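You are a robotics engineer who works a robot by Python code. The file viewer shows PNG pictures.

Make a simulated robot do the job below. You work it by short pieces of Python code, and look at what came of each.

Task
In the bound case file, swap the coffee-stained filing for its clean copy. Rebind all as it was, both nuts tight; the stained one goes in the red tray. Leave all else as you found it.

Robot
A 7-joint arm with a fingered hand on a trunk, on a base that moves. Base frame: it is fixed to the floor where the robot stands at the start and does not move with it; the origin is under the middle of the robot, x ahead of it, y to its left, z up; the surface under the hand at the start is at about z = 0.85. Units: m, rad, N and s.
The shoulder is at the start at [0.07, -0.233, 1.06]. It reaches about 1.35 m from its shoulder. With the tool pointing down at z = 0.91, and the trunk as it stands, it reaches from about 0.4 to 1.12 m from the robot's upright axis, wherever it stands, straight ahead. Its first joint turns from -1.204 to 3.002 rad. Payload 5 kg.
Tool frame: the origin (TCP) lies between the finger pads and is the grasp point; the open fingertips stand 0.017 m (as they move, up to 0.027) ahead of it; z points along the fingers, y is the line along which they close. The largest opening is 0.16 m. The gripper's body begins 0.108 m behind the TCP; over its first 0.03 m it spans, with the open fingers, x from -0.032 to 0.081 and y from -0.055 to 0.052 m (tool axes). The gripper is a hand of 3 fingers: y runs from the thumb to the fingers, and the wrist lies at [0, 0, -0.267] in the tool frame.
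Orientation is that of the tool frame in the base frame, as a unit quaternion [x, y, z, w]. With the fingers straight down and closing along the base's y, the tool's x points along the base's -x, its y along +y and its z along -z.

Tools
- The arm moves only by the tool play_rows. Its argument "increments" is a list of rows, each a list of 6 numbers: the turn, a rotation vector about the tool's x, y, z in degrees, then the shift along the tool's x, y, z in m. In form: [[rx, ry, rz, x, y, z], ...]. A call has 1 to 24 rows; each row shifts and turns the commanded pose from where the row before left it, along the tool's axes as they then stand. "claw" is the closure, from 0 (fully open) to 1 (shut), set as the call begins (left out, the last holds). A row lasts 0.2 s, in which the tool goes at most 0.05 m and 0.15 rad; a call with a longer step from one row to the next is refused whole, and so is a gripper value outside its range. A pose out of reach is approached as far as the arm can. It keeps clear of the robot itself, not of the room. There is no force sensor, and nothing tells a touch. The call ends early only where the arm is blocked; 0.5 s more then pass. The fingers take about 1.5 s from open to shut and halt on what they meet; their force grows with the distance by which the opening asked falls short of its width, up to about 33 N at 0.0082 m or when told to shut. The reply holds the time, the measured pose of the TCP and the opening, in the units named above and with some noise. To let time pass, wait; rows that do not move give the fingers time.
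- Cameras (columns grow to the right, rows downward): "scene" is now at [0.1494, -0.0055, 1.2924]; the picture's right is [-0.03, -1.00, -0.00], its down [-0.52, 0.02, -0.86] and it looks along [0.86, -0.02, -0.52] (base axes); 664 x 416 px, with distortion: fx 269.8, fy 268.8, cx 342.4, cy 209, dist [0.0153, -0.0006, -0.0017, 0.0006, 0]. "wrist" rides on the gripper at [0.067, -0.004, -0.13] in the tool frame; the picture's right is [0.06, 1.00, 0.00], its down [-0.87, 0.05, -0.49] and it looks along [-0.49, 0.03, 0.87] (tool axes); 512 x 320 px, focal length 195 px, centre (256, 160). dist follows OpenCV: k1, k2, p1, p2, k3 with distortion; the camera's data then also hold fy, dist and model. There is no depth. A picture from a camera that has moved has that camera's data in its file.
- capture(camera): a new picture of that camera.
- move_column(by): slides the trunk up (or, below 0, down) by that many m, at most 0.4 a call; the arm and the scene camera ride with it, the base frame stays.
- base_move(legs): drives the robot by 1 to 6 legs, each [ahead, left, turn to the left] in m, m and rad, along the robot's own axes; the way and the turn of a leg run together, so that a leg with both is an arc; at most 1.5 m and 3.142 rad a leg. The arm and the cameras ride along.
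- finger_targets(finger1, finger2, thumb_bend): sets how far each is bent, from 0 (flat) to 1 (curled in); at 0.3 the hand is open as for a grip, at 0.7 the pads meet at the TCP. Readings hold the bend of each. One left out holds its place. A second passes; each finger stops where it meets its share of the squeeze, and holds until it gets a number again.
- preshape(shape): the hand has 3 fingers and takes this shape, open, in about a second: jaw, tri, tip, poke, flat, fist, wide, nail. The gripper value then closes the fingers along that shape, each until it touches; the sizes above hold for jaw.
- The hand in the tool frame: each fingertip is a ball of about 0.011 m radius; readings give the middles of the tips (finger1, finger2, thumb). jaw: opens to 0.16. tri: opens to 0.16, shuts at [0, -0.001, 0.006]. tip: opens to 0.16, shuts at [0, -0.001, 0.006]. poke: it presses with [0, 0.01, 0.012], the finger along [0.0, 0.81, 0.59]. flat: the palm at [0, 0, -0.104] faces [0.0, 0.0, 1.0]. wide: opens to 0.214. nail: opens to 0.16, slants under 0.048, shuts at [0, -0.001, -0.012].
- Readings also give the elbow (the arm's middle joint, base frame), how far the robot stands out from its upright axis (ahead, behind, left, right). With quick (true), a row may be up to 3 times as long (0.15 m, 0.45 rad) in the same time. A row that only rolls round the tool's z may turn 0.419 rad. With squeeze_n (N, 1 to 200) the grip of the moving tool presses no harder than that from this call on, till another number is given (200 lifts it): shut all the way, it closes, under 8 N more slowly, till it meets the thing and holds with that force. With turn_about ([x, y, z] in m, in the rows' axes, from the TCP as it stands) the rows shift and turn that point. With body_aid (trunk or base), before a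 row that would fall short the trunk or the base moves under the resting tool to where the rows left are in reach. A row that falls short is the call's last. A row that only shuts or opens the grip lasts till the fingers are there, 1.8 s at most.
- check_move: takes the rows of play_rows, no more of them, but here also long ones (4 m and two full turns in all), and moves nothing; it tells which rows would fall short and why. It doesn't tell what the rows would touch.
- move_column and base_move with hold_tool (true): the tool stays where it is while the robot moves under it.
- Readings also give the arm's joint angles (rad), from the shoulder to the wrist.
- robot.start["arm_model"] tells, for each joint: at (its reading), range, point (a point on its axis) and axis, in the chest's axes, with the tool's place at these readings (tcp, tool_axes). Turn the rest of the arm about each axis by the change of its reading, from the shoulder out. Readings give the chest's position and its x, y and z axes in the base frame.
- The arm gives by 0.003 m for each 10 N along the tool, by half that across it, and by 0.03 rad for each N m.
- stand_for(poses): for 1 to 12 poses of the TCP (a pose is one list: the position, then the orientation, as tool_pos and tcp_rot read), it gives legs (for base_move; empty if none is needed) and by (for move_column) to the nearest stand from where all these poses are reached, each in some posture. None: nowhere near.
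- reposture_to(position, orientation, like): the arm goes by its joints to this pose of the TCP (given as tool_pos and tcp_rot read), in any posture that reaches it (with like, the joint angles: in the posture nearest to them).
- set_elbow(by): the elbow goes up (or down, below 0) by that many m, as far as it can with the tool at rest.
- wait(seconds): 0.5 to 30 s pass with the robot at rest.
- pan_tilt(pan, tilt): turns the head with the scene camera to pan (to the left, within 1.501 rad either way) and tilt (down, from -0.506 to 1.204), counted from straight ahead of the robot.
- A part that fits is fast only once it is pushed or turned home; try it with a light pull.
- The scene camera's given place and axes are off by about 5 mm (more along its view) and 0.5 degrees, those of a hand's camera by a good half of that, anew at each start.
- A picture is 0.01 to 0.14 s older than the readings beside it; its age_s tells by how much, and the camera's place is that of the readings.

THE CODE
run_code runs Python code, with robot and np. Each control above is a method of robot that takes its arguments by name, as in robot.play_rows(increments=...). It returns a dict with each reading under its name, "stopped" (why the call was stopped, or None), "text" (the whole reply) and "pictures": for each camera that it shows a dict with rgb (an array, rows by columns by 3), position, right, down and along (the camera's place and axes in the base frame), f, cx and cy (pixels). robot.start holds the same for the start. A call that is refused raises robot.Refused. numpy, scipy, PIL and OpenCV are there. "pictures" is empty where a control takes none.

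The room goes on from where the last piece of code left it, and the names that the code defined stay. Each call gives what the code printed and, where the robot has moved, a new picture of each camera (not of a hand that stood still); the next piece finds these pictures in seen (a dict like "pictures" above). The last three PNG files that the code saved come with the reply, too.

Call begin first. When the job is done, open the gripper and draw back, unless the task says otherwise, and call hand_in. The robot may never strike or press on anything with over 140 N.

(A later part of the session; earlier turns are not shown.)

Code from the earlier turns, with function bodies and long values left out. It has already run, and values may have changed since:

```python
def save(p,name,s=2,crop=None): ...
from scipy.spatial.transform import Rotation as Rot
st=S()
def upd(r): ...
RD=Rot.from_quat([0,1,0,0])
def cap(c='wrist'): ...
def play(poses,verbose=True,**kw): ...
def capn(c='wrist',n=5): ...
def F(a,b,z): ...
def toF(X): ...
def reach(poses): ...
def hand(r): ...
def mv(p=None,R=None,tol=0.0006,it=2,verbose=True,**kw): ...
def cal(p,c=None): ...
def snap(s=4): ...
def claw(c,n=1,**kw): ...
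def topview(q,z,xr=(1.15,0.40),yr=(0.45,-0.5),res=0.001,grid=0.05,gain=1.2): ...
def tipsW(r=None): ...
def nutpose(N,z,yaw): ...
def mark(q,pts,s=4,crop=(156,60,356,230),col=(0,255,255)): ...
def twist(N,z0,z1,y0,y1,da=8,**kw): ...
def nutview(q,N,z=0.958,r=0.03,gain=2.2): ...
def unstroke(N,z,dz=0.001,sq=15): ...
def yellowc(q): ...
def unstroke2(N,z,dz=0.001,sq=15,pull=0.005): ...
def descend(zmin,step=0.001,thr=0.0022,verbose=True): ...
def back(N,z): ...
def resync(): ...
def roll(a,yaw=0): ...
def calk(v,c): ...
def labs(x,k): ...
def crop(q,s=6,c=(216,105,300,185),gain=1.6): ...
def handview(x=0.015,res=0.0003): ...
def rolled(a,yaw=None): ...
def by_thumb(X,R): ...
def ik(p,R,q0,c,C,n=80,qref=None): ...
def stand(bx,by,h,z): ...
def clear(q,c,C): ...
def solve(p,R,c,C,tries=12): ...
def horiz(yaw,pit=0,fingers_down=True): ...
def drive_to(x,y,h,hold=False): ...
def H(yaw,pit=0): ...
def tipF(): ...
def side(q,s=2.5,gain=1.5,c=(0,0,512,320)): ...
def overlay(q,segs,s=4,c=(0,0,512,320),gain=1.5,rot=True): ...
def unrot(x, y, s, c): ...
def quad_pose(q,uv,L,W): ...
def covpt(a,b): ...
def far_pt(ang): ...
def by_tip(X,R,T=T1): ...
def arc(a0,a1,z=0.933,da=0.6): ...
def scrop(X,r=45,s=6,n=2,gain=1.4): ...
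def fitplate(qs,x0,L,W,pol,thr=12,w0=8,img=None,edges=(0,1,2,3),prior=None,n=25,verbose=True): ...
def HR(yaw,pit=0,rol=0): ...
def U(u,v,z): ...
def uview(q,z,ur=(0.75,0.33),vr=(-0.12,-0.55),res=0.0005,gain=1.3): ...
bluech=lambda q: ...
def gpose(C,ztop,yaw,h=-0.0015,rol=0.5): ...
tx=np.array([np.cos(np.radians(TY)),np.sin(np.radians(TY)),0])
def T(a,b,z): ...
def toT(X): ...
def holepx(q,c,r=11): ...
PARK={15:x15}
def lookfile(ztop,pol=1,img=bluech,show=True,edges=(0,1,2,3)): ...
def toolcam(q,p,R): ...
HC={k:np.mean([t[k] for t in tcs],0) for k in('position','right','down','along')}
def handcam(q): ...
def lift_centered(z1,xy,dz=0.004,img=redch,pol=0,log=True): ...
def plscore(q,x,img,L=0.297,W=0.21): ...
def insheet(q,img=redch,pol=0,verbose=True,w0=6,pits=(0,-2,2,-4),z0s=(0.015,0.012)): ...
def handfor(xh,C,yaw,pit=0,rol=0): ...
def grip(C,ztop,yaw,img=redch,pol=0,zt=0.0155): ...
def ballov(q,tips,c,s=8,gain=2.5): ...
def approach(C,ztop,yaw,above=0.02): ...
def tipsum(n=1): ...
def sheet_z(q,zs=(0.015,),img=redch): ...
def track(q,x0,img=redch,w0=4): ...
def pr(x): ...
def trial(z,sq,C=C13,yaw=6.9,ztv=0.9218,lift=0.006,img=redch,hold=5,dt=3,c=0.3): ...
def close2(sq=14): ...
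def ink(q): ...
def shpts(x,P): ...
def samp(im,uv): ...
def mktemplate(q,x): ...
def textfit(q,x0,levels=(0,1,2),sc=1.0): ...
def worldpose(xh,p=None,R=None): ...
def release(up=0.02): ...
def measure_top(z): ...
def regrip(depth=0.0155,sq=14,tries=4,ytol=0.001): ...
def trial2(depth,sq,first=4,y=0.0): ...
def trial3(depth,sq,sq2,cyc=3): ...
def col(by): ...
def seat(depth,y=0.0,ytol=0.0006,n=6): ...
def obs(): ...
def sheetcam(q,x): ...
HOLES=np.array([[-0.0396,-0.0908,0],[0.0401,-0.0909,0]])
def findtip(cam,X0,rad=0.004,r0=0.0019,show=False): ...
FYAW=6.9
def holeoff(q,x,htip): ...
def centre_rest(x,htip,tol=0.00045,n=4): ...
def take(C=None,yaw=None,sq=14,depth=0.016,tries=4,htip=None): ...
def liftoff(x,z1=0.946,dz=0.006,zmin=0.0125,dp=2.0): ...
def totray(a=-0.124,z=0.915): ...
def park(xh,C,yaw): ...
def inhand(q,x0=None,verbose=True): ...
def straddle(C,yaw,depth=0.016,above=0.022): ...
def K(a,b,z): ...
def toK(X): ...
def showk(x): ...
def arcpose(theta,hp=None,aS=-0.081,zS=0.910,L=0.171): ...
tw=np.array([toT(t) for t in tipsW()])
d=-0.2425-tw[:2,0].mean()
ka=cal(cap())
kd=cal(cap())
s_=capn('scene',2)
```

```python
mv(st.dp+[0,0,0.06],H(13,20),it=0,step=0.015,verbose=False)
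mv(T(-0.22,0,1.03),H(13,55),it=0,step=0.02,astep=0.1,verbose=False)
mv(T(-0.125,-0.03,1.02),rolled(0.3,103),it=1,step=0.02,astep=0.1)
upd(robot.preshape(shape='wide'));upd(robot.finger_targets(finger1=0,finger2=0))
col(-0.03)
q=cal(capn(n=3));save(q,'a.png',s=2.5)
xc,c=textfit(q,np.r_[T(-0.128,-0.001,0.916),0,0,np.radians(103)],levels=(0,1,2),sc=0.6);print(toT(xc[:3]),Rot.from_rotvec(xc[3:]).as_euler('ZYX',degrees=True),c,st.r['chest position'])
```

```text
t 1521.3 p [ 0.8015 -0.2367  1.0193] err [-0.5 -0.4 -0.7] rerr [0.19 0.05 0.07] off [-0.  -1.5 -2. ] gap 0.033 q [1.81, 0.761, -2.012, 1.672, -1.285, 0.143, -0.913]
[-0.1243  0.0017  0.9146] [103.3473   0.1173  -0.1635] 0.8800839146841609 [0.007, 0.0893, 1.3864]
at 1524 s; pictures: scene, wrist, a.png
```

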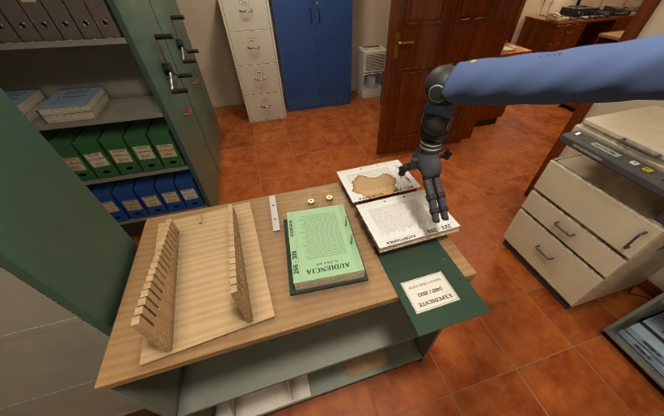

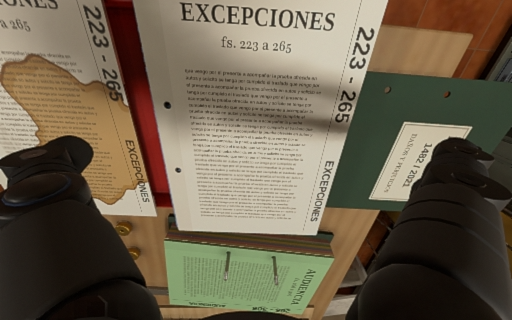

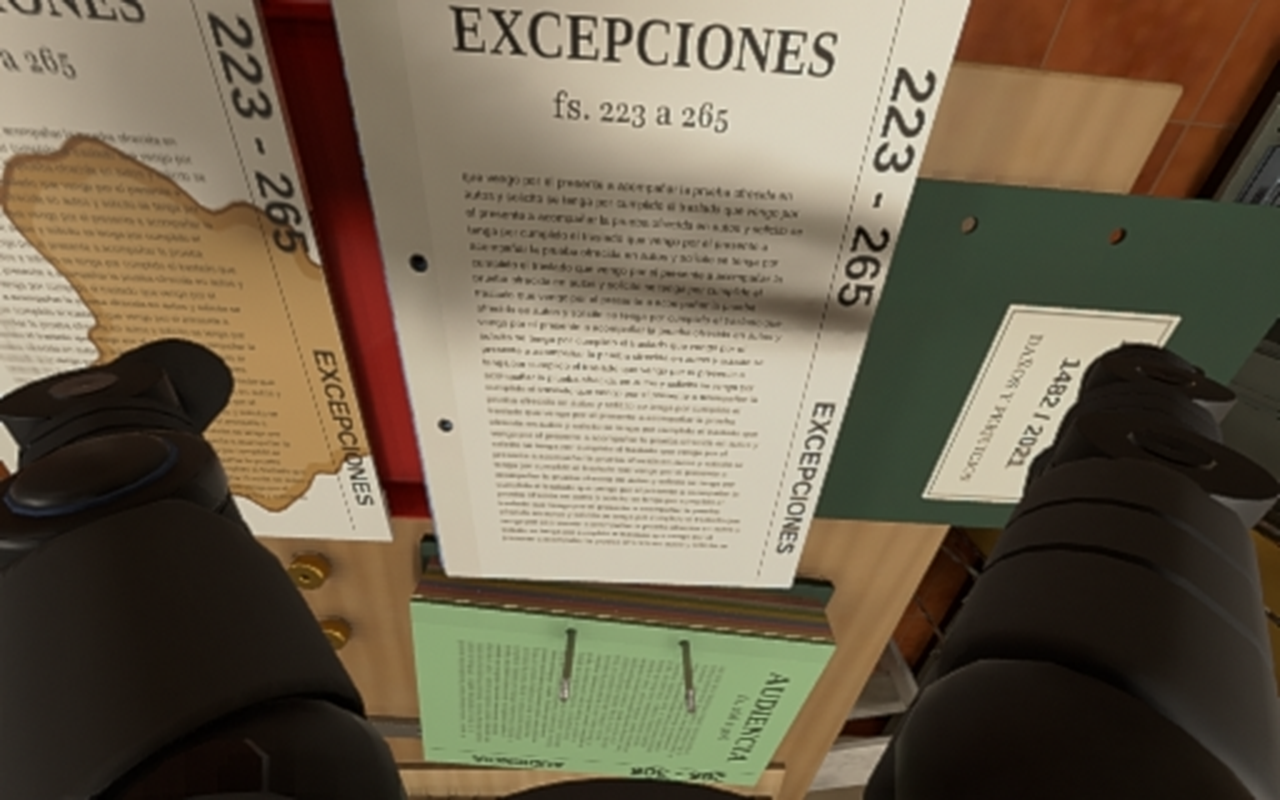

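```python
mv(np.r_[0.76,-0.05,0.99],rolled(0.3,55),it=0,step=0.04,astep=0.14,verbose=False)
mv(F(0.0015,0.0915,0.975),rolled(0.3,FYAW),it=1,step=0.04,astep=0.14)
col(-0.025)
ps=[cap() for i in range(8)];print(np.round((np.array([p['position'] for p in ps])-ps[0]['position'])*1e3,1).tolist())
def posts_now(n=6,zs=0.9027):
    q=cal(capn(n=n));x=inhand(q,np.r_[0,0,zs-st.p[2],0,0,0]);sc=sheetcam(q,x)
    # height of the tips over this sheet from their known spacing
    best=None
    for h in np.arange(0.9507-zs-0.003,0.9507-zs+0.0031,0.001):
        t=[findtip(sc,Hh+[0,0,h],rad=0.005) for Hh in HOLES];print(round(h*1e3,1),[np.round((a[0]-Hh)[:2]*1e3,1).tolist() for a,Hh in zip(t,HOLES)],round(np.linalg.norm(t[1][0]-t[0][0])*1e3,2),[round(a[1],2) for a in t])
    return q,x
q,x=posts_now();save(q,'a.png',s=2.5)
Mq=np.stack([q['right'],q['down'],q['along']],1);Mh=np.stack([HC['right'],HC['down'],HC['along']],1)
Rh=Rot.from_matrix(Mq@Mh.T);ph=q['position']-Rh.apply(HC['position']);print(ph,st.p,worldpose(x,ph,Rh*RD))
```

```text
t 1528.4 p [0.7273 0.0943 0.9748] err [ 0.1  0.1 -0.2] rerr [0.15 0.11 0.1 ] off [ 0.1 -1.4  0.7] gap 0.2307 q [1.775, 0.332, -1.955, 1.789, -1.216, 0.119, 1.314]
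[[0.0, 0.0, 0.0], [0.0, 0.0, 0.0], [0.0, 0.0, 0.0], [0.0, 0.0, 0.0], [0.0, 0.0, 0.0], [0.0, 0.0, 0.0], [0.0, 0.0, 0.0], [0.0, 0.0, 0.0]]
in hand [  0.6   0.  -46.7] rpy [-0.48 -0.08 -0.02] corr 0.93
45.0 [[-0.2, -2.2], [1.0, -1.9]] 80.9 [0.94, 0.94]
46.0 [[-0.4, -1.5], [0.2, -1.2]] 80.3 [0.95, 0.95]
47.0 [[-0.6, -0.8], [-0.6, -0.5]] 79.7 [0.95, 0.95]
48.0 [[-0.8, -0.1], [-1.4, 0.1]] 79.1 [0.95, 0.95]
49.0 [[-1.0, 0.6], [-2.2, 0.8]] 78.5 [0.95, 0.95]
50.0 [[-1.1, 1.3], [-3.0, 1.5]] 77.8 [0.96, 0.96]
51.0 [[-1.3, 2.0], [-3.8, 2.2]] 77.2 [0.96, 0.96]
[0.7264 0.0936 0.9515] [0.7273 0.0947 0.9502] (array([0.7268, 0.094 , 0.9047]), array([ 6.8384,  0.1533, -0.1278]))
at 1529 s; pictures: scene, wrist, a.png
```

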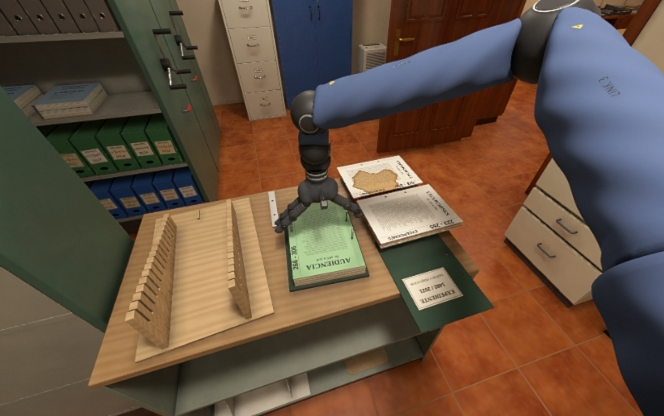

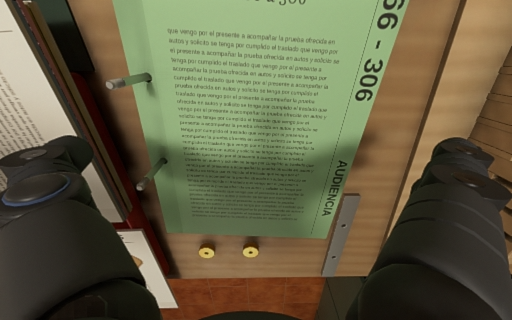

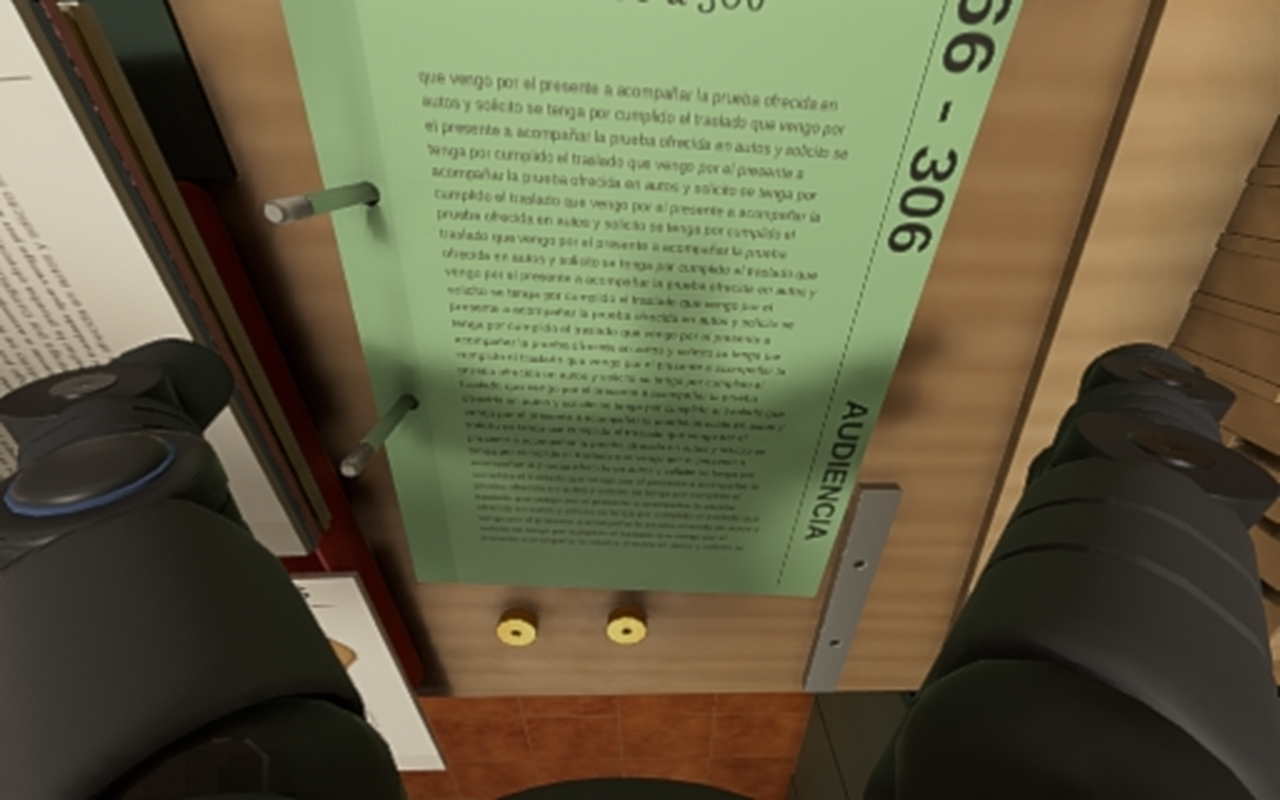

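```python
Mh=np.stack([HC['right'],HC['down'],HC['along']],1)
def handpose(q):
    """hand pose: mean of the TCP reading and of the camera's reading"""
    Rc=Rot.from_matrix(np.stack([q['right'],q['down'],q['along']],1)@Mh.T);Rt=st.R*RD.inv()
    Rm=Rot.concatenate([Rc,Rt]).mean();pc=np.array(q['position'])-Rm.apply(HC['position'])
    return (pc+st.p)/2,Rm,pc-st.p
def survey_posts(zs,h,steps=(0.006,0.006,0.006,-0.005,-0.005,-0.005,-0.003)):
    out=[];x=np.r_[0,0,zs-st.p[2],0,0,0]
    for by in steps:
        col(by);q=cal(capn(n=2));x=inhand(q,x-[0,0,by,0,0,0],verbose=False);sc=sheetcam(q,x)
        t=np.array([findtip(sc,Hh+[0,0,h],rad=0.004)[0] for Hh in HOLES]);p,Rm,d=handpose(q)
        W=p+Rm.apply(shpts(x,t));top=p+Rm.apply(x[:3])
        out.append(np.r_[W.mean(0),np.degrees(np.arctan2(*(W[1]-W[0])[[1,0]])),top[2],d*1e3])
    out=np.array(out);print(np.round(out.mean(0),4),'\nsd',np.round(out.std(0),4));return out.mean(0)
sv=survey_posts(0.9035,0.0468)
PM=sv[:3].copy();PYAW=sv[3];print(toF(PM))
```

```text
[ 0.7383  0.0038  0.9516  7.0576  0.9045 -0.0166 -0.9837  0.4133] 
sd [0.0004 0.0005 0.0004 0.0535 0.0004 0.8274 0.5736 0.4654]
[0.0015 0.0004 0.9516]
at 1535 s; pictures: scene, wrist
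```

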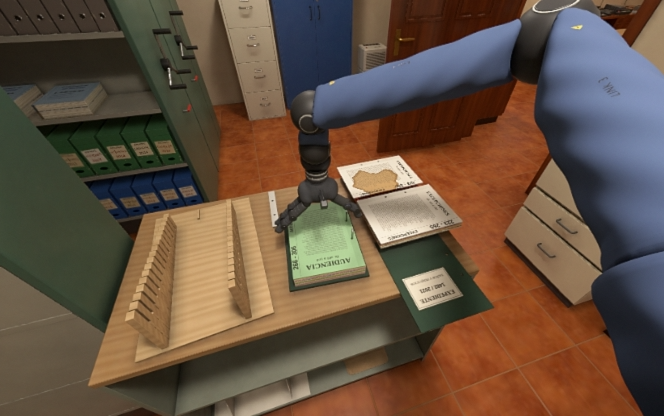

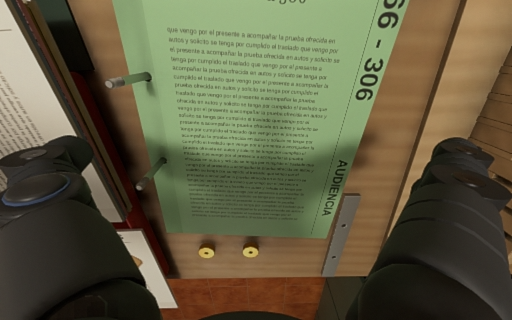

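```python
def glide(p,R,n=20,**kw):
    p=np.array(p,float);pc,Rc=p+st.off,st.Roff*R;p0,R0=st.cp.copy(),st.cR;rv=(Rc*R0.inv()).as_rotvec()
    ok,t=reach([(pc,Rc)])
    if not ok: raise RuntimeError(t)
    s=np.arange(1,n+1)/n;s=0.5-0.5*np.cos(np.pi*s)
    play([(p0+(pc-p0)*k,Rot.from_rotvec(rv*k)*R0) for k in s],verbose=False,**kw);st.dp,st.dR=p.copy(),R
def seat(depth,y=0.0,ytol=0.0007,n=7,x0=0.0003,xtol=0.0007):
    Rh=st.dR*RD.inv();x=None
    for j in range(n):
        x=inhand(cal(cap()),x,verbose=False);e=x[:3]-[x0,y,depth]
        if np.linalg.norm(e)>0.02: raise RuntimeError('far off')
        lat=abs(e[0])<xtol and abs(e[1])<ytol
        if lat and abs(e[2])<0.0003: break
        if j<n-1:
            if not lat and j<n-2: mv(st.dp+Rh.apply([e[0]*0.8,e[1]*0.8,0]),it=0,step=0.004,verbose=False)
            else: col(e[2]);x=x-[0,0,e[2],0,0,0]
    return x
col(0.03)
glide(T(-0.124,0.002,0.975),rolled(0.3,103.2),n=20)
x=straddle(xc[:3]+[0,0,0.0005],103.2,depth=0.012,above=0.03);print(pr(x))
upd(robot.preshape(shape='wide'));upd(robot.play_rows(increments=[[0]*6]*3,claw=0.3,squeeze_n=4))
q=cal(cap());x=inhand(q,x);p,Rm,_=handpose(q);print(toT(p+Rm.apply(x[:3])),tipsum())
mv(st.dp+0.0025*tx,it=0,step=0.001)
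q=cal(cap());x=inhand(q,x);p,Rm,_=handpose(q);print(toT(p+Rm.apply(x[:3])),tipsum())
upd(robot.preshape(shape='wide'));save(cal(cap()),'a.png',s=2.5)
```

```text
in hand [ 0.4  0.4 12.1] rpy [-0.76 -0.11  0.15]
in hand [ 0.4  0.9 11.4] rpy [-0.32 -0.03  0.08] corr 0.94
[-0.1253  0.0008  0.9148] [ 115.6  114.2 -115.5  230.4]
t 1548.8 p [ 0.7969 -0.2071  0.9032] err [-0.3 -0.8  0.1] rerr [-0.13  0.01 -0.13] off [-1.1 -1.5 -2.3] gap 0.2069 q [1.833, 0.67, -2.208, 1.681, -1.087, 0.152, -0.824]
in hand [ 0.5  0.8 11.9] rpy [-0.44 -0.02  0.07] corr 0.93
[-0.124   0.0007  0.9155] [ 115.6  114.2 -115.5  230.4]
at 1550 s; pictures: scene, wrist, a.png
```

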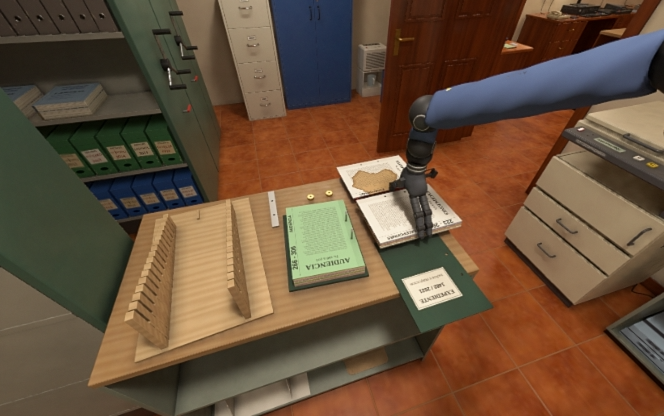

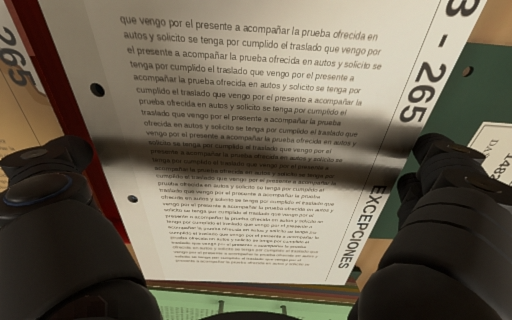

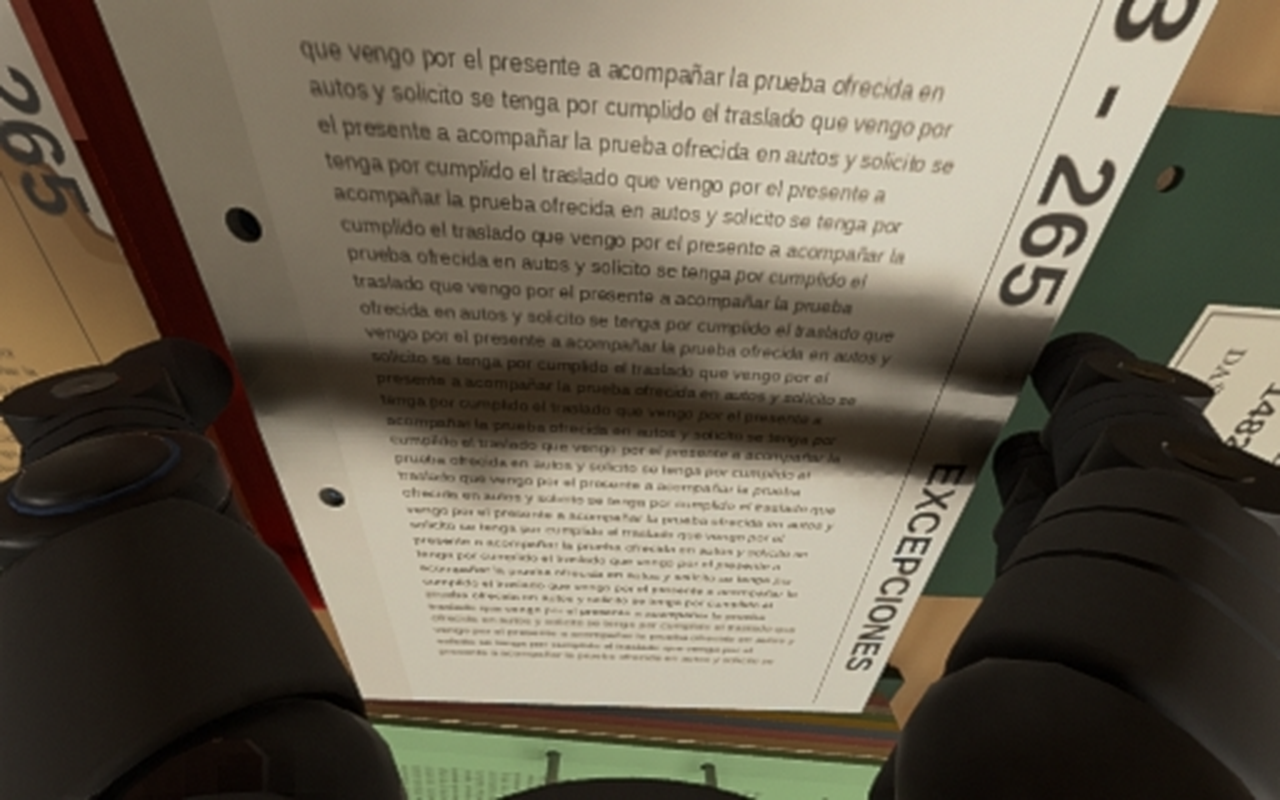

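```python
def sheet_world(q,x):
    p,Rm,_=handpose(q);W=p+Rm.apply(shpts(x,HOLES));return W.mean(0),(Rm*Rot.from_rotvec(x[3:])).as_euler('ZYX',degrees=True)
def over_posts(x):
    col(0.012);x=inhand(cal(cap()),x)
    if x[2]<0.013: col(-0.016);upd(robot.preshape(shape='wide'));raise RuntimeError('low grip, set back')
    col(0.965-st.dp[2]);x=inhand(cal(cap()),x,verbose=False)
    C=PM-Rot.from_euler('z',PYAW,degrees=True).apply(HOLES.mean(0));C[2]=0.979
    glide(*handfor(x,C,PYAW,rol=-0.15),n=22)
    E=[]
    for by in(0,-0.008,-0.008):
        if by: col(by)
        q=cal(cap());x=inhand(q,x,verbose=False);Wm,eu=sheet_world(q,x);E.append(np.r_[Wm-PM,eu])
    E=np.array(E);e=E[:,:2].mean(0);eu=E[:,3:].mean(0);print('err mm',np.round(E[:,:3]*1e3,1).tolist(),np.round(eu,2),pr(x))
    if np.linalg.norm(e)>0.0006 or abs(eu[0]-PYAW)>0.25 or abs(eu[1])>0.7:
        dR=Rot.from_euler('z',PYAW,degrees=True)*Rot.from_euler('ZY',[PYAW-eu[0],-eu[1]],degrees=True)*Rot.from_euler('z',-PYAW,degrees=True)
        piv=np.r_[PM[:2]+e,Wm[2]]
        mv(piv+dR.apply(st.dp-piv)-np.r_[e,0],dR*st.dR,it=0,verbose=False)
        q=cal(cap());x=inhand(q,x,verbose=False);Wm,eu=sheet_world(q,x);print('after',np.round((Wm-PM)*1e3,1),np.round(eu,2),pr(x))
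    return x,(Wm-PM)[2]
def tips_in(q,x,h):
    sc=sheetcam(q,x);t=[findtip(sc,Hh+[0,0,h],rad=0.003) for Hh in HOLES]
    return np.array([(a[0]-Hh)[:2] for a,Hh in zip(t,HOLES)]),[round(a[1],2) for a in t]
def enter(x,dz):
    """dz: sheet top above the tips"""
    x0=x.copy();ims=[]
    for tgt in(0.0045,0.002,0.0):
        col(tgt-dz);dz=tgt;q=cal(cap());x=inhand(q,x,verbose=False);Wm,eu=sheet_world(q,x);ims.append(q)
        print(tgt,np.round((Wm-PM)*1e3,1),np.round(eu,1),pr(x),[np.round(a*1e3,1).tolist() if i==0 else a for i,a in enumerate(tips_in(q,x,-tgt))])
        if abs(x[4]-x0[4])>np.radians(1.5) or abs(x[3]-x0[3])>np.radians(0.6): print('TOUCH');return x,False,ims
    return x,True,ims
x=take(depth=0.0163)
x,dz=over_posts(x)
x,ok,ims=enter(x,dz)
save(np.hstack([crop(q,s=4,c=(60,60,160,230),gain=1.3) for q in ims]),'a.png',s=1)
```

```text
x0 [-0.3 -0.4 16.3] closed 229.9 z 14.8 lifted in hand [-0.3  0.1 13.9] rpy [-0.06 -0.05  0.07] 228.6
in hand [-0.3 -0.  13.8] rpy [-0.21 -1.22  0.07] corr 0.93
err mm [[0.2, -0.6, 25.4], [0.3, -0.1, 17.2], [-0.6, 0.3, 9.6]] [ 7.33 -0.13 -0.01] in hand [-0.3 -0.5 13.5] rpy [-0.33 -1.58  0.08]
after [-0.5 -1.6  9.1] [ 6.91 -0.02  0.08] in hand [-0.3 -0.5 13.5] rpy [-0.33 -1.54  0.08]
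0.0045 [-0.6 -1.5  4.8] [ 6.9 -0.   0. ] in hand [-0.2 -0.5 13.5] rpy [-0.33 -1.54  0.08] [[[0.0, 0.4], [-0.2, -1.1]], [0.5, 0.4]]
0.002 [ 0.  -0.7  3. ] [6.9 0.  0. ] in hand [-0.2 -0.5 13.5] rpy [-0.33 -1.53  0.08] [[[-0.2, -0.3], [-0.4, 0.8]], [0.64, 0.51]]
0.0 [-0.7 -0.6  0.3] [ 6.9 -0.   0.1] in hand [-0.3 -0.5 13.5] rpy [-0.33 -1.52  0.08] [[[0.6, 0.5], [0.4, 0.6]], [0.98, 0.97]]
at 1565 s; pictures: scene, wrist, a.png
```

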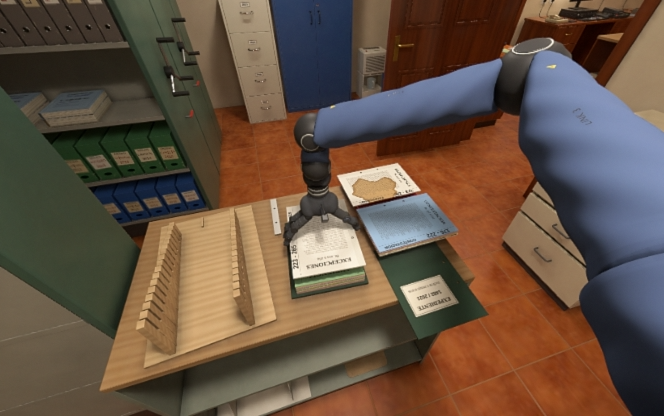

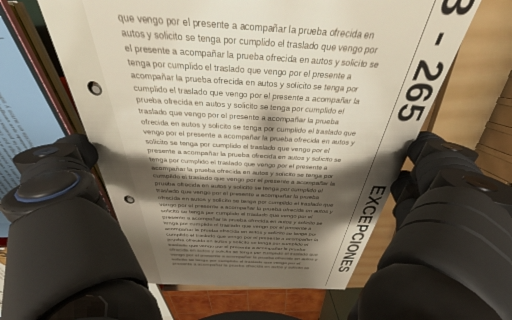

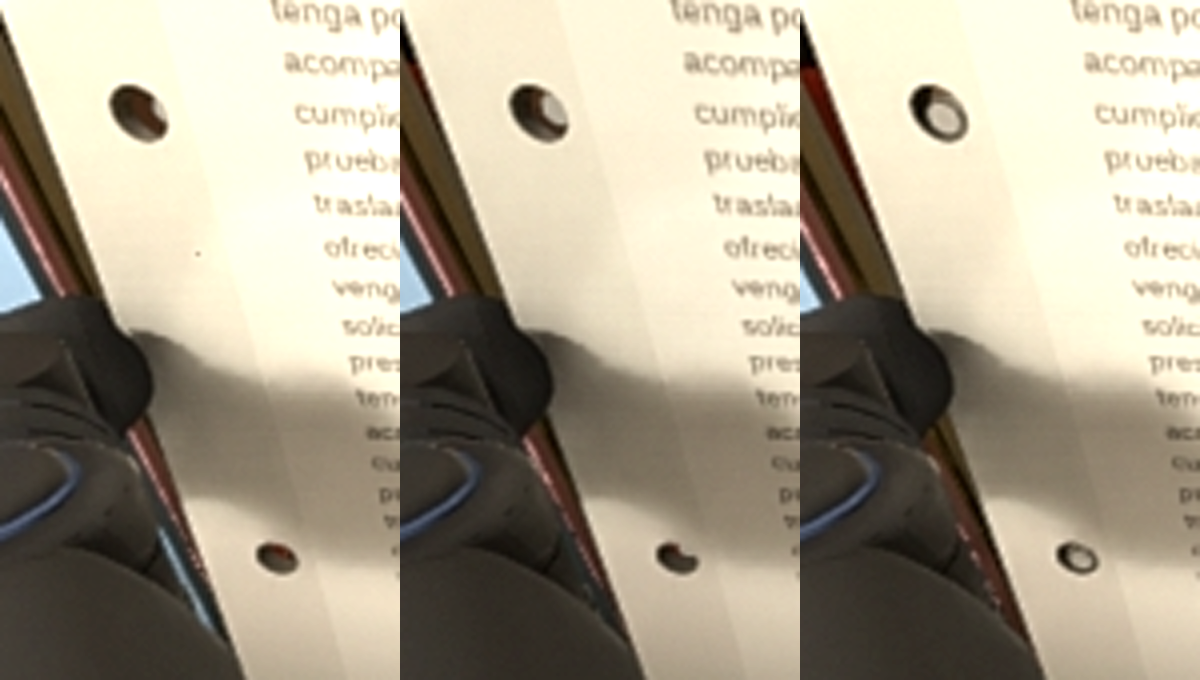

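```python
def slide_down(x,ztop,dz0=0.0):
    z=PM[2]+dz0;x0=x.copy()
    while z>ztop+1e-4:
        by=max(ztop-z,-0.011);col(by);z+=by;q=cal(cap());x=inhand(q,x,verbose=False);Wm,eu=sheet_world(q,x)
        print(round(z,4),np.round((Wm-PM)*1e3,1),np.round(eu,1),pr(x))
        if x[2]-x0[2]>0.003: print('held up');break
    return x
x=slide_down(x,0.9092)
W=release(up=0.03);print(toF(W[0]),W[1])
q=cal(capn(n=2));save(q,'a.png',s=2.5)
save(scrop(F(-0.14,0.09,0.90),r=45,s=9,gain=1.1),'s.png',s=1)
```

```text
0.9406 [  0.   -0.3 -10. ] [ 6.9 -0.2  0. ] in hand [-0.2 -0.5 13.4] rpy [-0.34 -1.72  0.08]
0.9296 [ -0.8  -1.1 -21.6] [ 6.9 -0.2  0.1] in hand [-0.2 -0.5 13.3] rpy [-0.33 -1.68  0.09]
0.9186 [  0.2   0.1 -33.1] [ 6.9 -0.1  0.1] in hand [-0.2 -0.4 13.3] rpy [-0.32 -1.71  0.08]
0.9092 [ -0.4  -0.3 -41.3] [ 6.9  0.3 -0.1] in hand [-0.3 -0.4 13. ] rpy [-0.47 -1.17  0.07]
wide 0.2137 [0.08, 0.08, 0.0] [[0.0141, 0.1177, -0.0113], [-0.0149, 0.1176, -0.0116], [-0.0001, -0.1187, -0.014]]
in hand [-0.4 -0.2 12.8] rpy [-0.53 -1.51  0.07] corr 0.97
[0.0002 0.0908 0.9071] [ 6.9568 -0.038  -0.2062]
at 1573 s; pictures: scene, wrist, a.png, s.png
```

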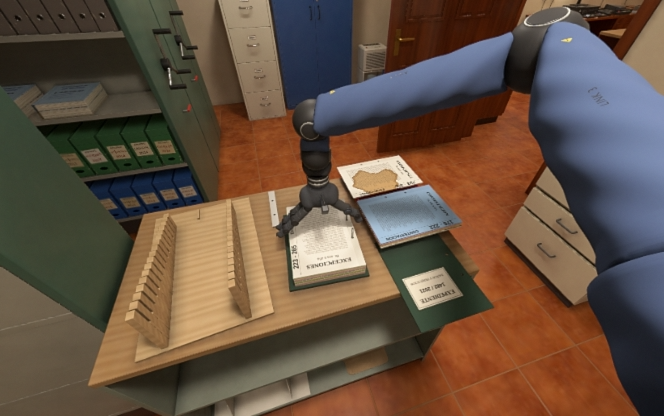

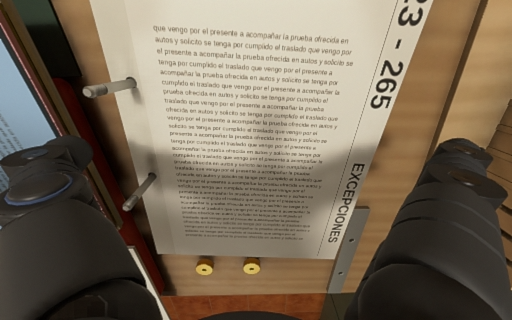

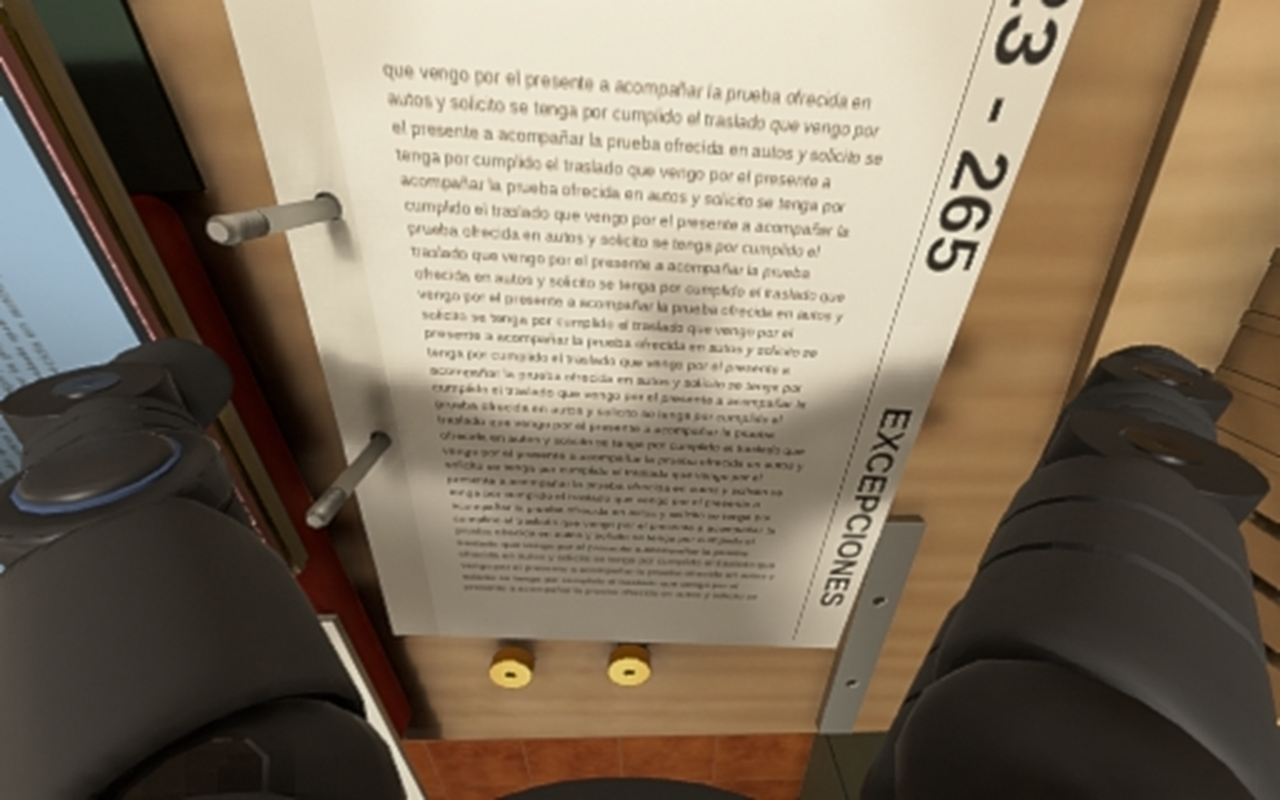

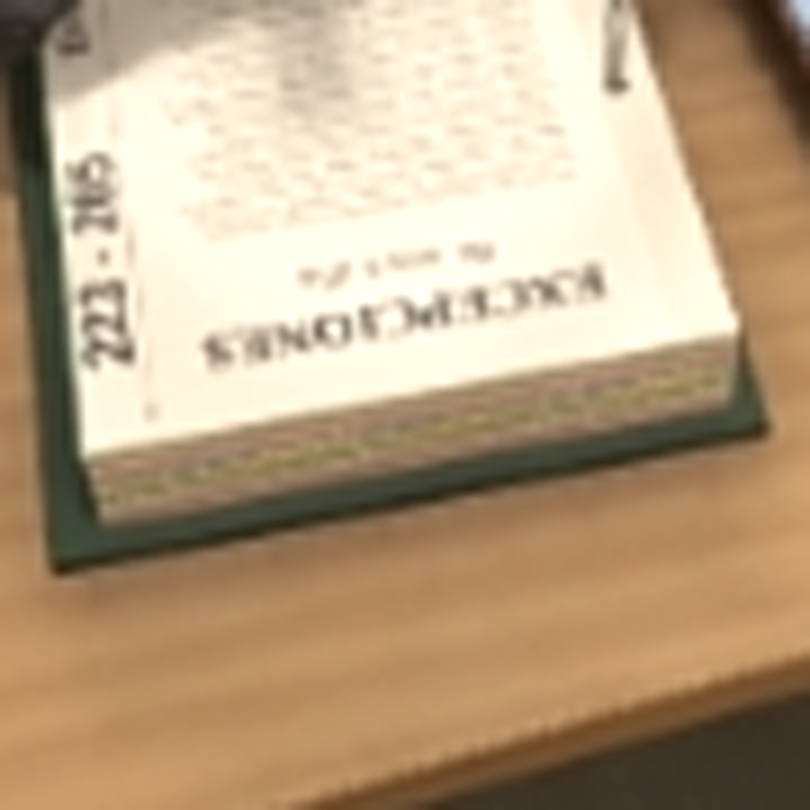

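```python
def over_posts(x):
    col(0.012);x=inhand(cal(cap()),x)
    if x[2]<0.013: col(-0.016);upd(robot.preshape(shape='wide'));raise RuntimeError('low grip, set back')
    col(0.965-st.dp[2]);x=inhand(cal(cap()),x,verbose=False)
    C=PM-Rot.from_euler('z',PYAW,degrees=True).apply(HOLES.mean(0));C[2]=0.981
    glide(*handfor(x,C,PYAW-0.1,rol=-0.15),n=22)
    for rnd,steps in enumerate(((0,-0.006,-0.005),(0,-0.004),(0,-0.002))):
        E=[]
        for by in steps:
            if by: col(by)
            q=cal(cap());x=inhand(q,x,verbose=False);Wm,eu=sheet_world(q,x);E.append(np.r_[Wm-PM,eu])
        E=np.array(E);e=E[:,:2].mean(0);eu=E[:,3:].mean(0);print('err mm',np.round(E[:,:3]*1e3,1).tolist(),np.round(eu,2),pr(x))
        rot=abs(eu[0]-PYAW)>0.4 or abs(eu[1])>1.0
        if rnd==2 or (np.linalg.norm(e)<0.0008 and not rot): break
        dR=Rot.from_euler('z',PYAW,degrees=True)*Rot.from_euler('ZY',[PYAW-eu[0],-eu[1]],degrees=True)*Rot.from_euler('z',-PYAW,degrees=True) if rot else Rot.identity()
        piv=np.r_[PM[:2]+e,Wm[2]]
        mv(piv+dR.apply(st.dp-piv)-np.r_[e,0]*0.9,dR*st.dR,it=0,verbose=False)
    return x,float(np.mean(E[:,2]+np.array([sum(steps[i+1:]) for i in range(len(steps))])))
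def fetch(k):
    col(1.395-st.r['chest position'][2])
    mv(np.r_[st.dp[:2],0.985],it=0,step=0.02,verbose=False)
    C=PARK[k][0] if isinstance(PARK[k],tuple) else PARK[k][:3]
    glide(T(-0.124,-0.02,C[2]+0.07),rolled(0.3,103),n=16)
    q=cal(capn(n=2));xc,c=textfit(q,np.r_[C,0,0,np.radians(103)],levels=(0,1,2),sc=0.7);eu=Rot.from_rotvec(xc[3:]).as_euler('ZYX',degrees=True);print(toT(xc[:3]),eu,c)
    if c<0.7: raise RuntimeError('fit')
    straddle(xc[:3],eu[0],depth=0.0163,above=0.03)
    return q
def restore(k,ztop):
    q=fetch(k)
    x=take(depth=0.0163)
    x,dz=over_posts(x)
    x,ok,ims=enter(x,dz)
    save(np.hstack([crop(q,s=4,c=(60,60,160,230),gain=1.3) for q in ims]),'b.png',s=1)
    off,s=tips_in(ims[-1],x,0.0)
    if not ok or min(s)<0.8: print('CHECK');return x
    e=off.mean(0)
    if np.linalg.norm(e)>0.0009: mv(st.dp+(st.dR*RD.inv()).apply(np.r_[e*0.8,0]),it=0,verbose=False)
    x=slide_down(x,ztop)
    W=release(up=0.03);print(toF(W[0]),W[1])
    save(cal(capn(n=2)),'a.png',s=2)
x=restore(11,0.9132)
```

```text
Traceback (most recent call last):
  File "code161", line 29, in restore
    q=fetch(k)
  File "code161", line 23, in fetch
    glide(T(-0.124,-0.02,C[2]+0.07),rolled(0.3,103),n=16)
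    ~~~~~^^^^^^^^^^^^^^^^^^^^^^^^^^^^^^^^^^^^^^^^^^^^^^^^
  File "code158", line 6, in glide
    play([(p0+(pc-p0)*k,Rot.from_rotvec(rv*k)*R0) for k in s],verbose=False,**kw);st.dp,st.dR=p.copy(),R
    ~~~~^^^^^^^^^^^^^^^^^^^^^^^^^^^^^^^^^^^^^^^^^^^^^^^^^^^^^^^^^^^^^^^^^^^^^^^^^
  File "code7", line 6, in play
    r=upd(robot.play_rows(increments=mkrows(st.cp,st.cR,ch),**kw))
          ~~~~~~~~~~~~~~~^^^^^^^^^^^^^^^^^^^^^^^^^^^^^^^^^^^^^^^^
Refused: row 7 steps farther than a row can; nothing moved
at 1575 s; pictures: scene, wrist
```

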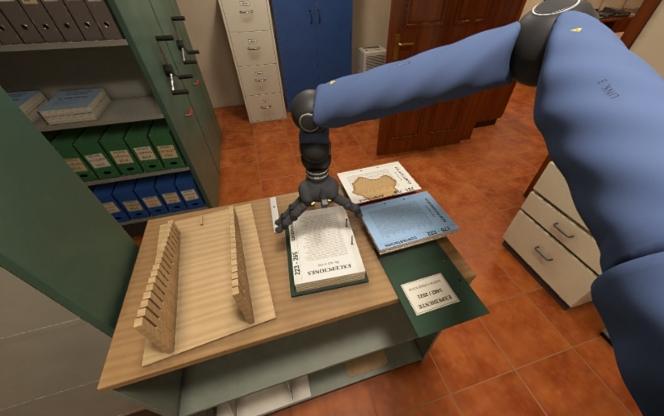

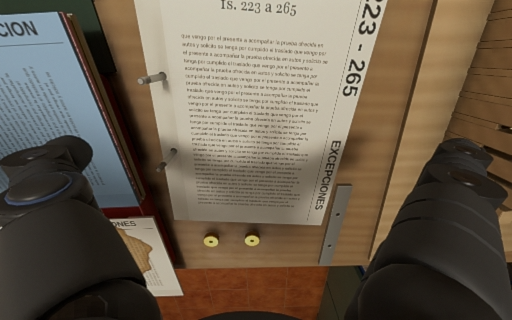

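```python
def fetch(k):
    col(1.395-st.r['chest position'][2])
    mv(np.r_[st.dp[:2],0.985],it=0,step=0.02,verbose=False)
    C=PARK[k][0] if isinstance(PARK[k],tuple) else PARK[k][:3]
    glide(T(-0.124,-0.02,max(C[2]+0.07,0.975)),rolled(0.3,103),n=20)
    q=cal(capn(n=2));xc,c=textfit(q,np.r_[C,0,0,np.radians(103)],levels=(0,1,2),sc=0.7);eu=Rot.from_rotvec(xc[3:]).as_euler('ZYX',degrees=True);print(toT(xc[:3]),eu,c)
    if c<0.7: raise RuntimeError('fit')
    straddle(xc[:3],eu[0],depth=0.0163,above=0.03)
    return q
x=restore(11,0.9132)
```

```text
[-0.1229 -0.0009  0.9108] [103.0527   0.0059  -0.1098] 0.8985627151153934
x0 [ 0.5 -0.3 16.4] closed 229.8 z 14.9 lifted in hand [ 0.4  0.2 13.9] rpy [-0.36 -0.21 -0.41] 229.0
in hand [ 0.4  0.1 13.8] rpy [-0.37 -0.83 -0.41] corr 0.93
err mm [[-1.8, 0.1, 27.8], [0.1, 0.6, 20.5], [-0.7, 0.5, 17.5]] [ 7.28  0.26 -0.26] in hand [ 0.4 -0.1 13.2] rpy [-0.56  0.18 -0.41]
err mm [[-1.1, 0.6, 17.5], [0.4, 0.6, 12.9]] [ 7.3   0.18 -0.16] in hand [ 0.4 -0.1 13.2] rpy [-0.56  0.15 -0.41]
0.0045 [-0.3  0.9  4.8] [ 7.4  0.2 -0.2] in hand [ 0.4 -0.1 13.2] rpy [-0.57  0.14 -0.41] [[[-0.3, -1.2], [1.7, 0.9]], [0.57, 0.42]]
0.002 [ 0.6 -0.1  1.2] [ 7.2  0.2 -0.1] in hand [ 0.4 -0.1 13.1] rpy [-0.56  0.11 -0.41] [[[-0.2, -0.4], [1.4, -1.2]], [0.89, 0.87]]
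0.0 [-0.8  0.3 -0.6] [ 7.2  0.1 -0.2] in hand [ 0.4 -0.1 13.1] rpy [-0.57  0.14 -0.41] [[[-0.2, 0.4], [-0.1, 0.0]], [0.99, 0.96]]
0.9406 [  0.4   0.3 -11.8] [ 7.4 -0.  -0.2] in hand [ 0.4 -0.1 13.1] rpy [-0.58  0.01 -0.41]
0.9296 [ -0.5  -0.9 -22.6] [ 7.4  0.1 -0.3] in hand [ 0.4 -0.1 13.1] rpy [-0.58  0.15 -0.41]
0.9186 [  0.    0.3 -32.6] [ 7.4 -0.1 -0.2] in hand [ 0.4 -0.1 13.1] rpy [-0.58 -0.01 -0.41]
0.9132 [  0.3   0.5 -37.8] [ 7.4  0.1 -0.2] in hand [ 0.4 -0.2 13.4] rpy [-0.57  0.04 -0.41]
wide 0.2135 [0.1, 0.1, 0.0] [[0.015, 0.1156, -0.0097], [-0.0147, 0.1173, -0.0096], [0.0006, -0.1181, -0.0147]]
in hand [ 1.1 -0.8 14. ] rpy [-0.49  0.02 -0.42] corr 0.97
[0.0017 0.0905 0.913 ] [ 7.2615 -0.0056 -0.1445]
at 1610 s; pictures: scene, wrist, b.png, a.png
```

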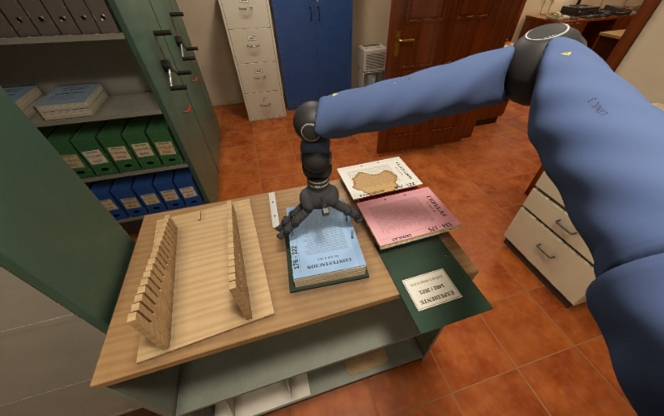

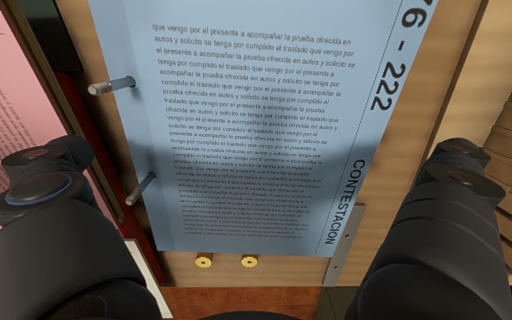

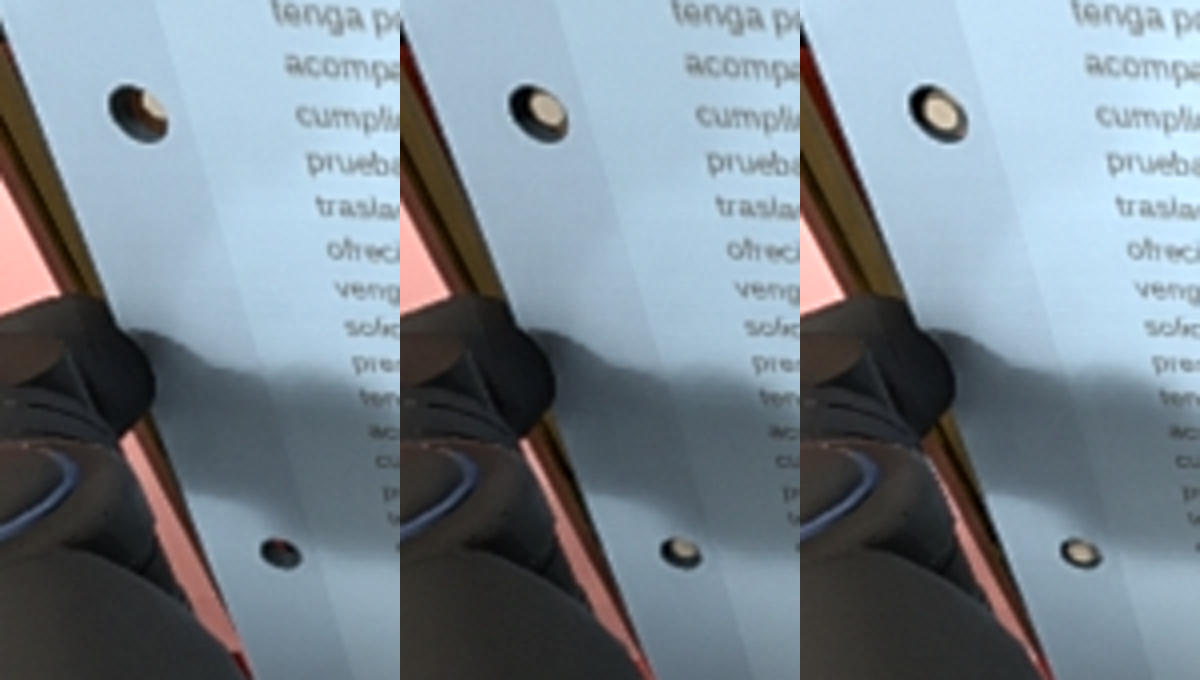

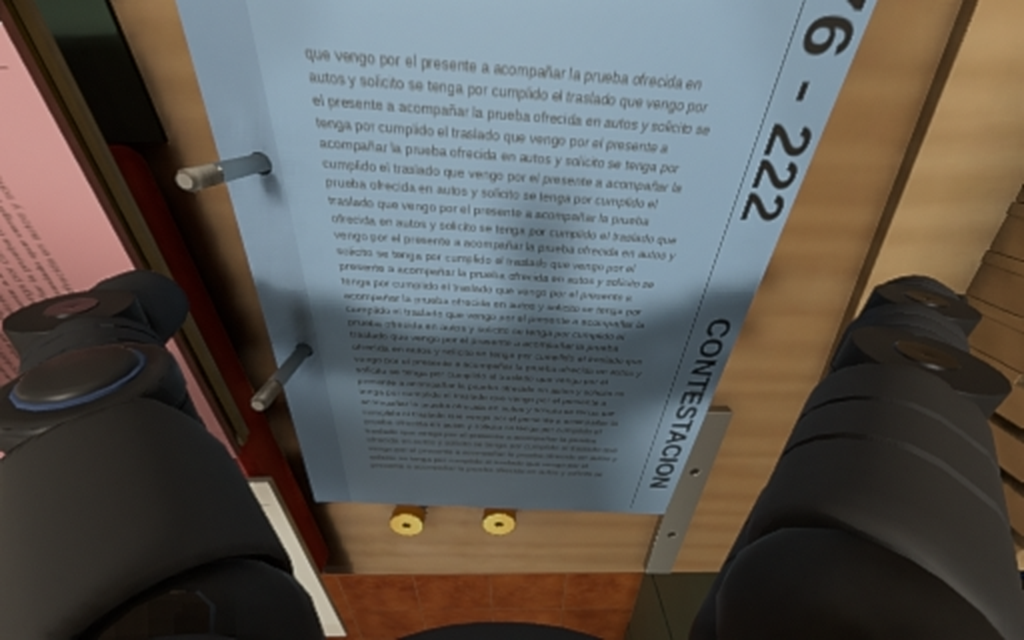

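```python
x=restore(12,0.9178)
```

```text
[-0.1222  0.0003  0.9056] [102.9454   0.0629  -0.037 ] 0.8875706849116629
x0 [ 0.2 -0.6 16.3] closed 228.2 z 15.2 lifted in hand [ 0.1  0.3 14.1] rpy [-0.03  0.14 -0.19] 228.2
in hand [ 0.1  0.4 14.1] rpy [-0.01  0.35 -0.19] corr 0.92
err mm [[1.3, -0.2, 27.7], [1.3, -0.2, 20.8], [1.3, -0.1, 16.6]] [ 7.13  0.06 -0.28] in hand [ 0.1 -0.2 13.3] rpy [-0.29  0.04 -0.19]
err mm [[0.6, -0.3, 16.1], [0.6, -1.0, 12.3]] [ 7.16  0.05 -0.24] in hand [ 0.1 -0.2 13.3] rpy [-0.3  -0.02 -0.19]
err mm [[-0.0, 0.6, 12.8], [-0.1, 0.6, 10.9]] [ 7.13  0.05 -0.24] in hand [ 0.1 -0.2 13.3] rpy [-0.3   0.03 -0.19]
0.0045 [0.3 0.9 4.3] [ 7.1 -0.  -0.2] in hand [ 0.1 -0.2 13.3] rpy [-0.3  -0.02 -0.19] [[[-0.5, -0.5], [1.2, 0.6]], [0.54, 0.41]]
0.002 [0.1 0.2 0.7] [ 7.1  0.  -0.3] in hand [ 0.1 -0.2 13.3] rpy [-0.3   0.   -0.19] [[[0.3, -0.3], [1.6, -0.8]], [0.94, 0.88]]
0.0 [-0.1  0.4 -0.8] [ 7.1  0.1 -0.3] in hand [ 0.1 -0.2 13.3] rpy [-0.3   0.03 -0.19] [[[0.4, -0.3], [0.8, -0.3]], [0.98, 0.91]]
0.9406 [  0.3  -0.1 -11.8] [ 7.2  0.  -0.2] in hand [ 0.1 -0.2 13.3] rpy [-0.31 -0.01 -0.19]
0.9296 [ -0.2   0.4 -22.5] [ 7.1  0.3 -0.2] in hand [ 0.1 -0.2 13.3] rpy [-0.28  0.38 -0.21]
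0.9186 [ -0.2  -0.3 -33. ] [ 7.1  0.2 -0.2] in hand [ 0.1 -0.1 13.2] rpy [-0.24  0.21 -0.21]
0.9178 [  0.   -0.3 -33.7] [ 7.2  0.  -0.2] in hand [ 0.1 -0.1 13.4] rpy [-0.24  0.03 -0.2 ]
wide 0.2133 [0.08, 0.08, 0.0] [[0.0154, 0.1172, -0.0112], [-0.0151, 0.1182, -0.0117], [-0.0006, -0.1195, -0.0158]]
in hand [ 0.1 -0.  13.1] rpy [-0.23  0.03 -0.2 ] corr 0.97
[0.0015 0.0908 0.917 ] [ 7.138   0.0291 -0.2321]
at 1645 s; pictures: scene, wrist, b.png, a.png
```

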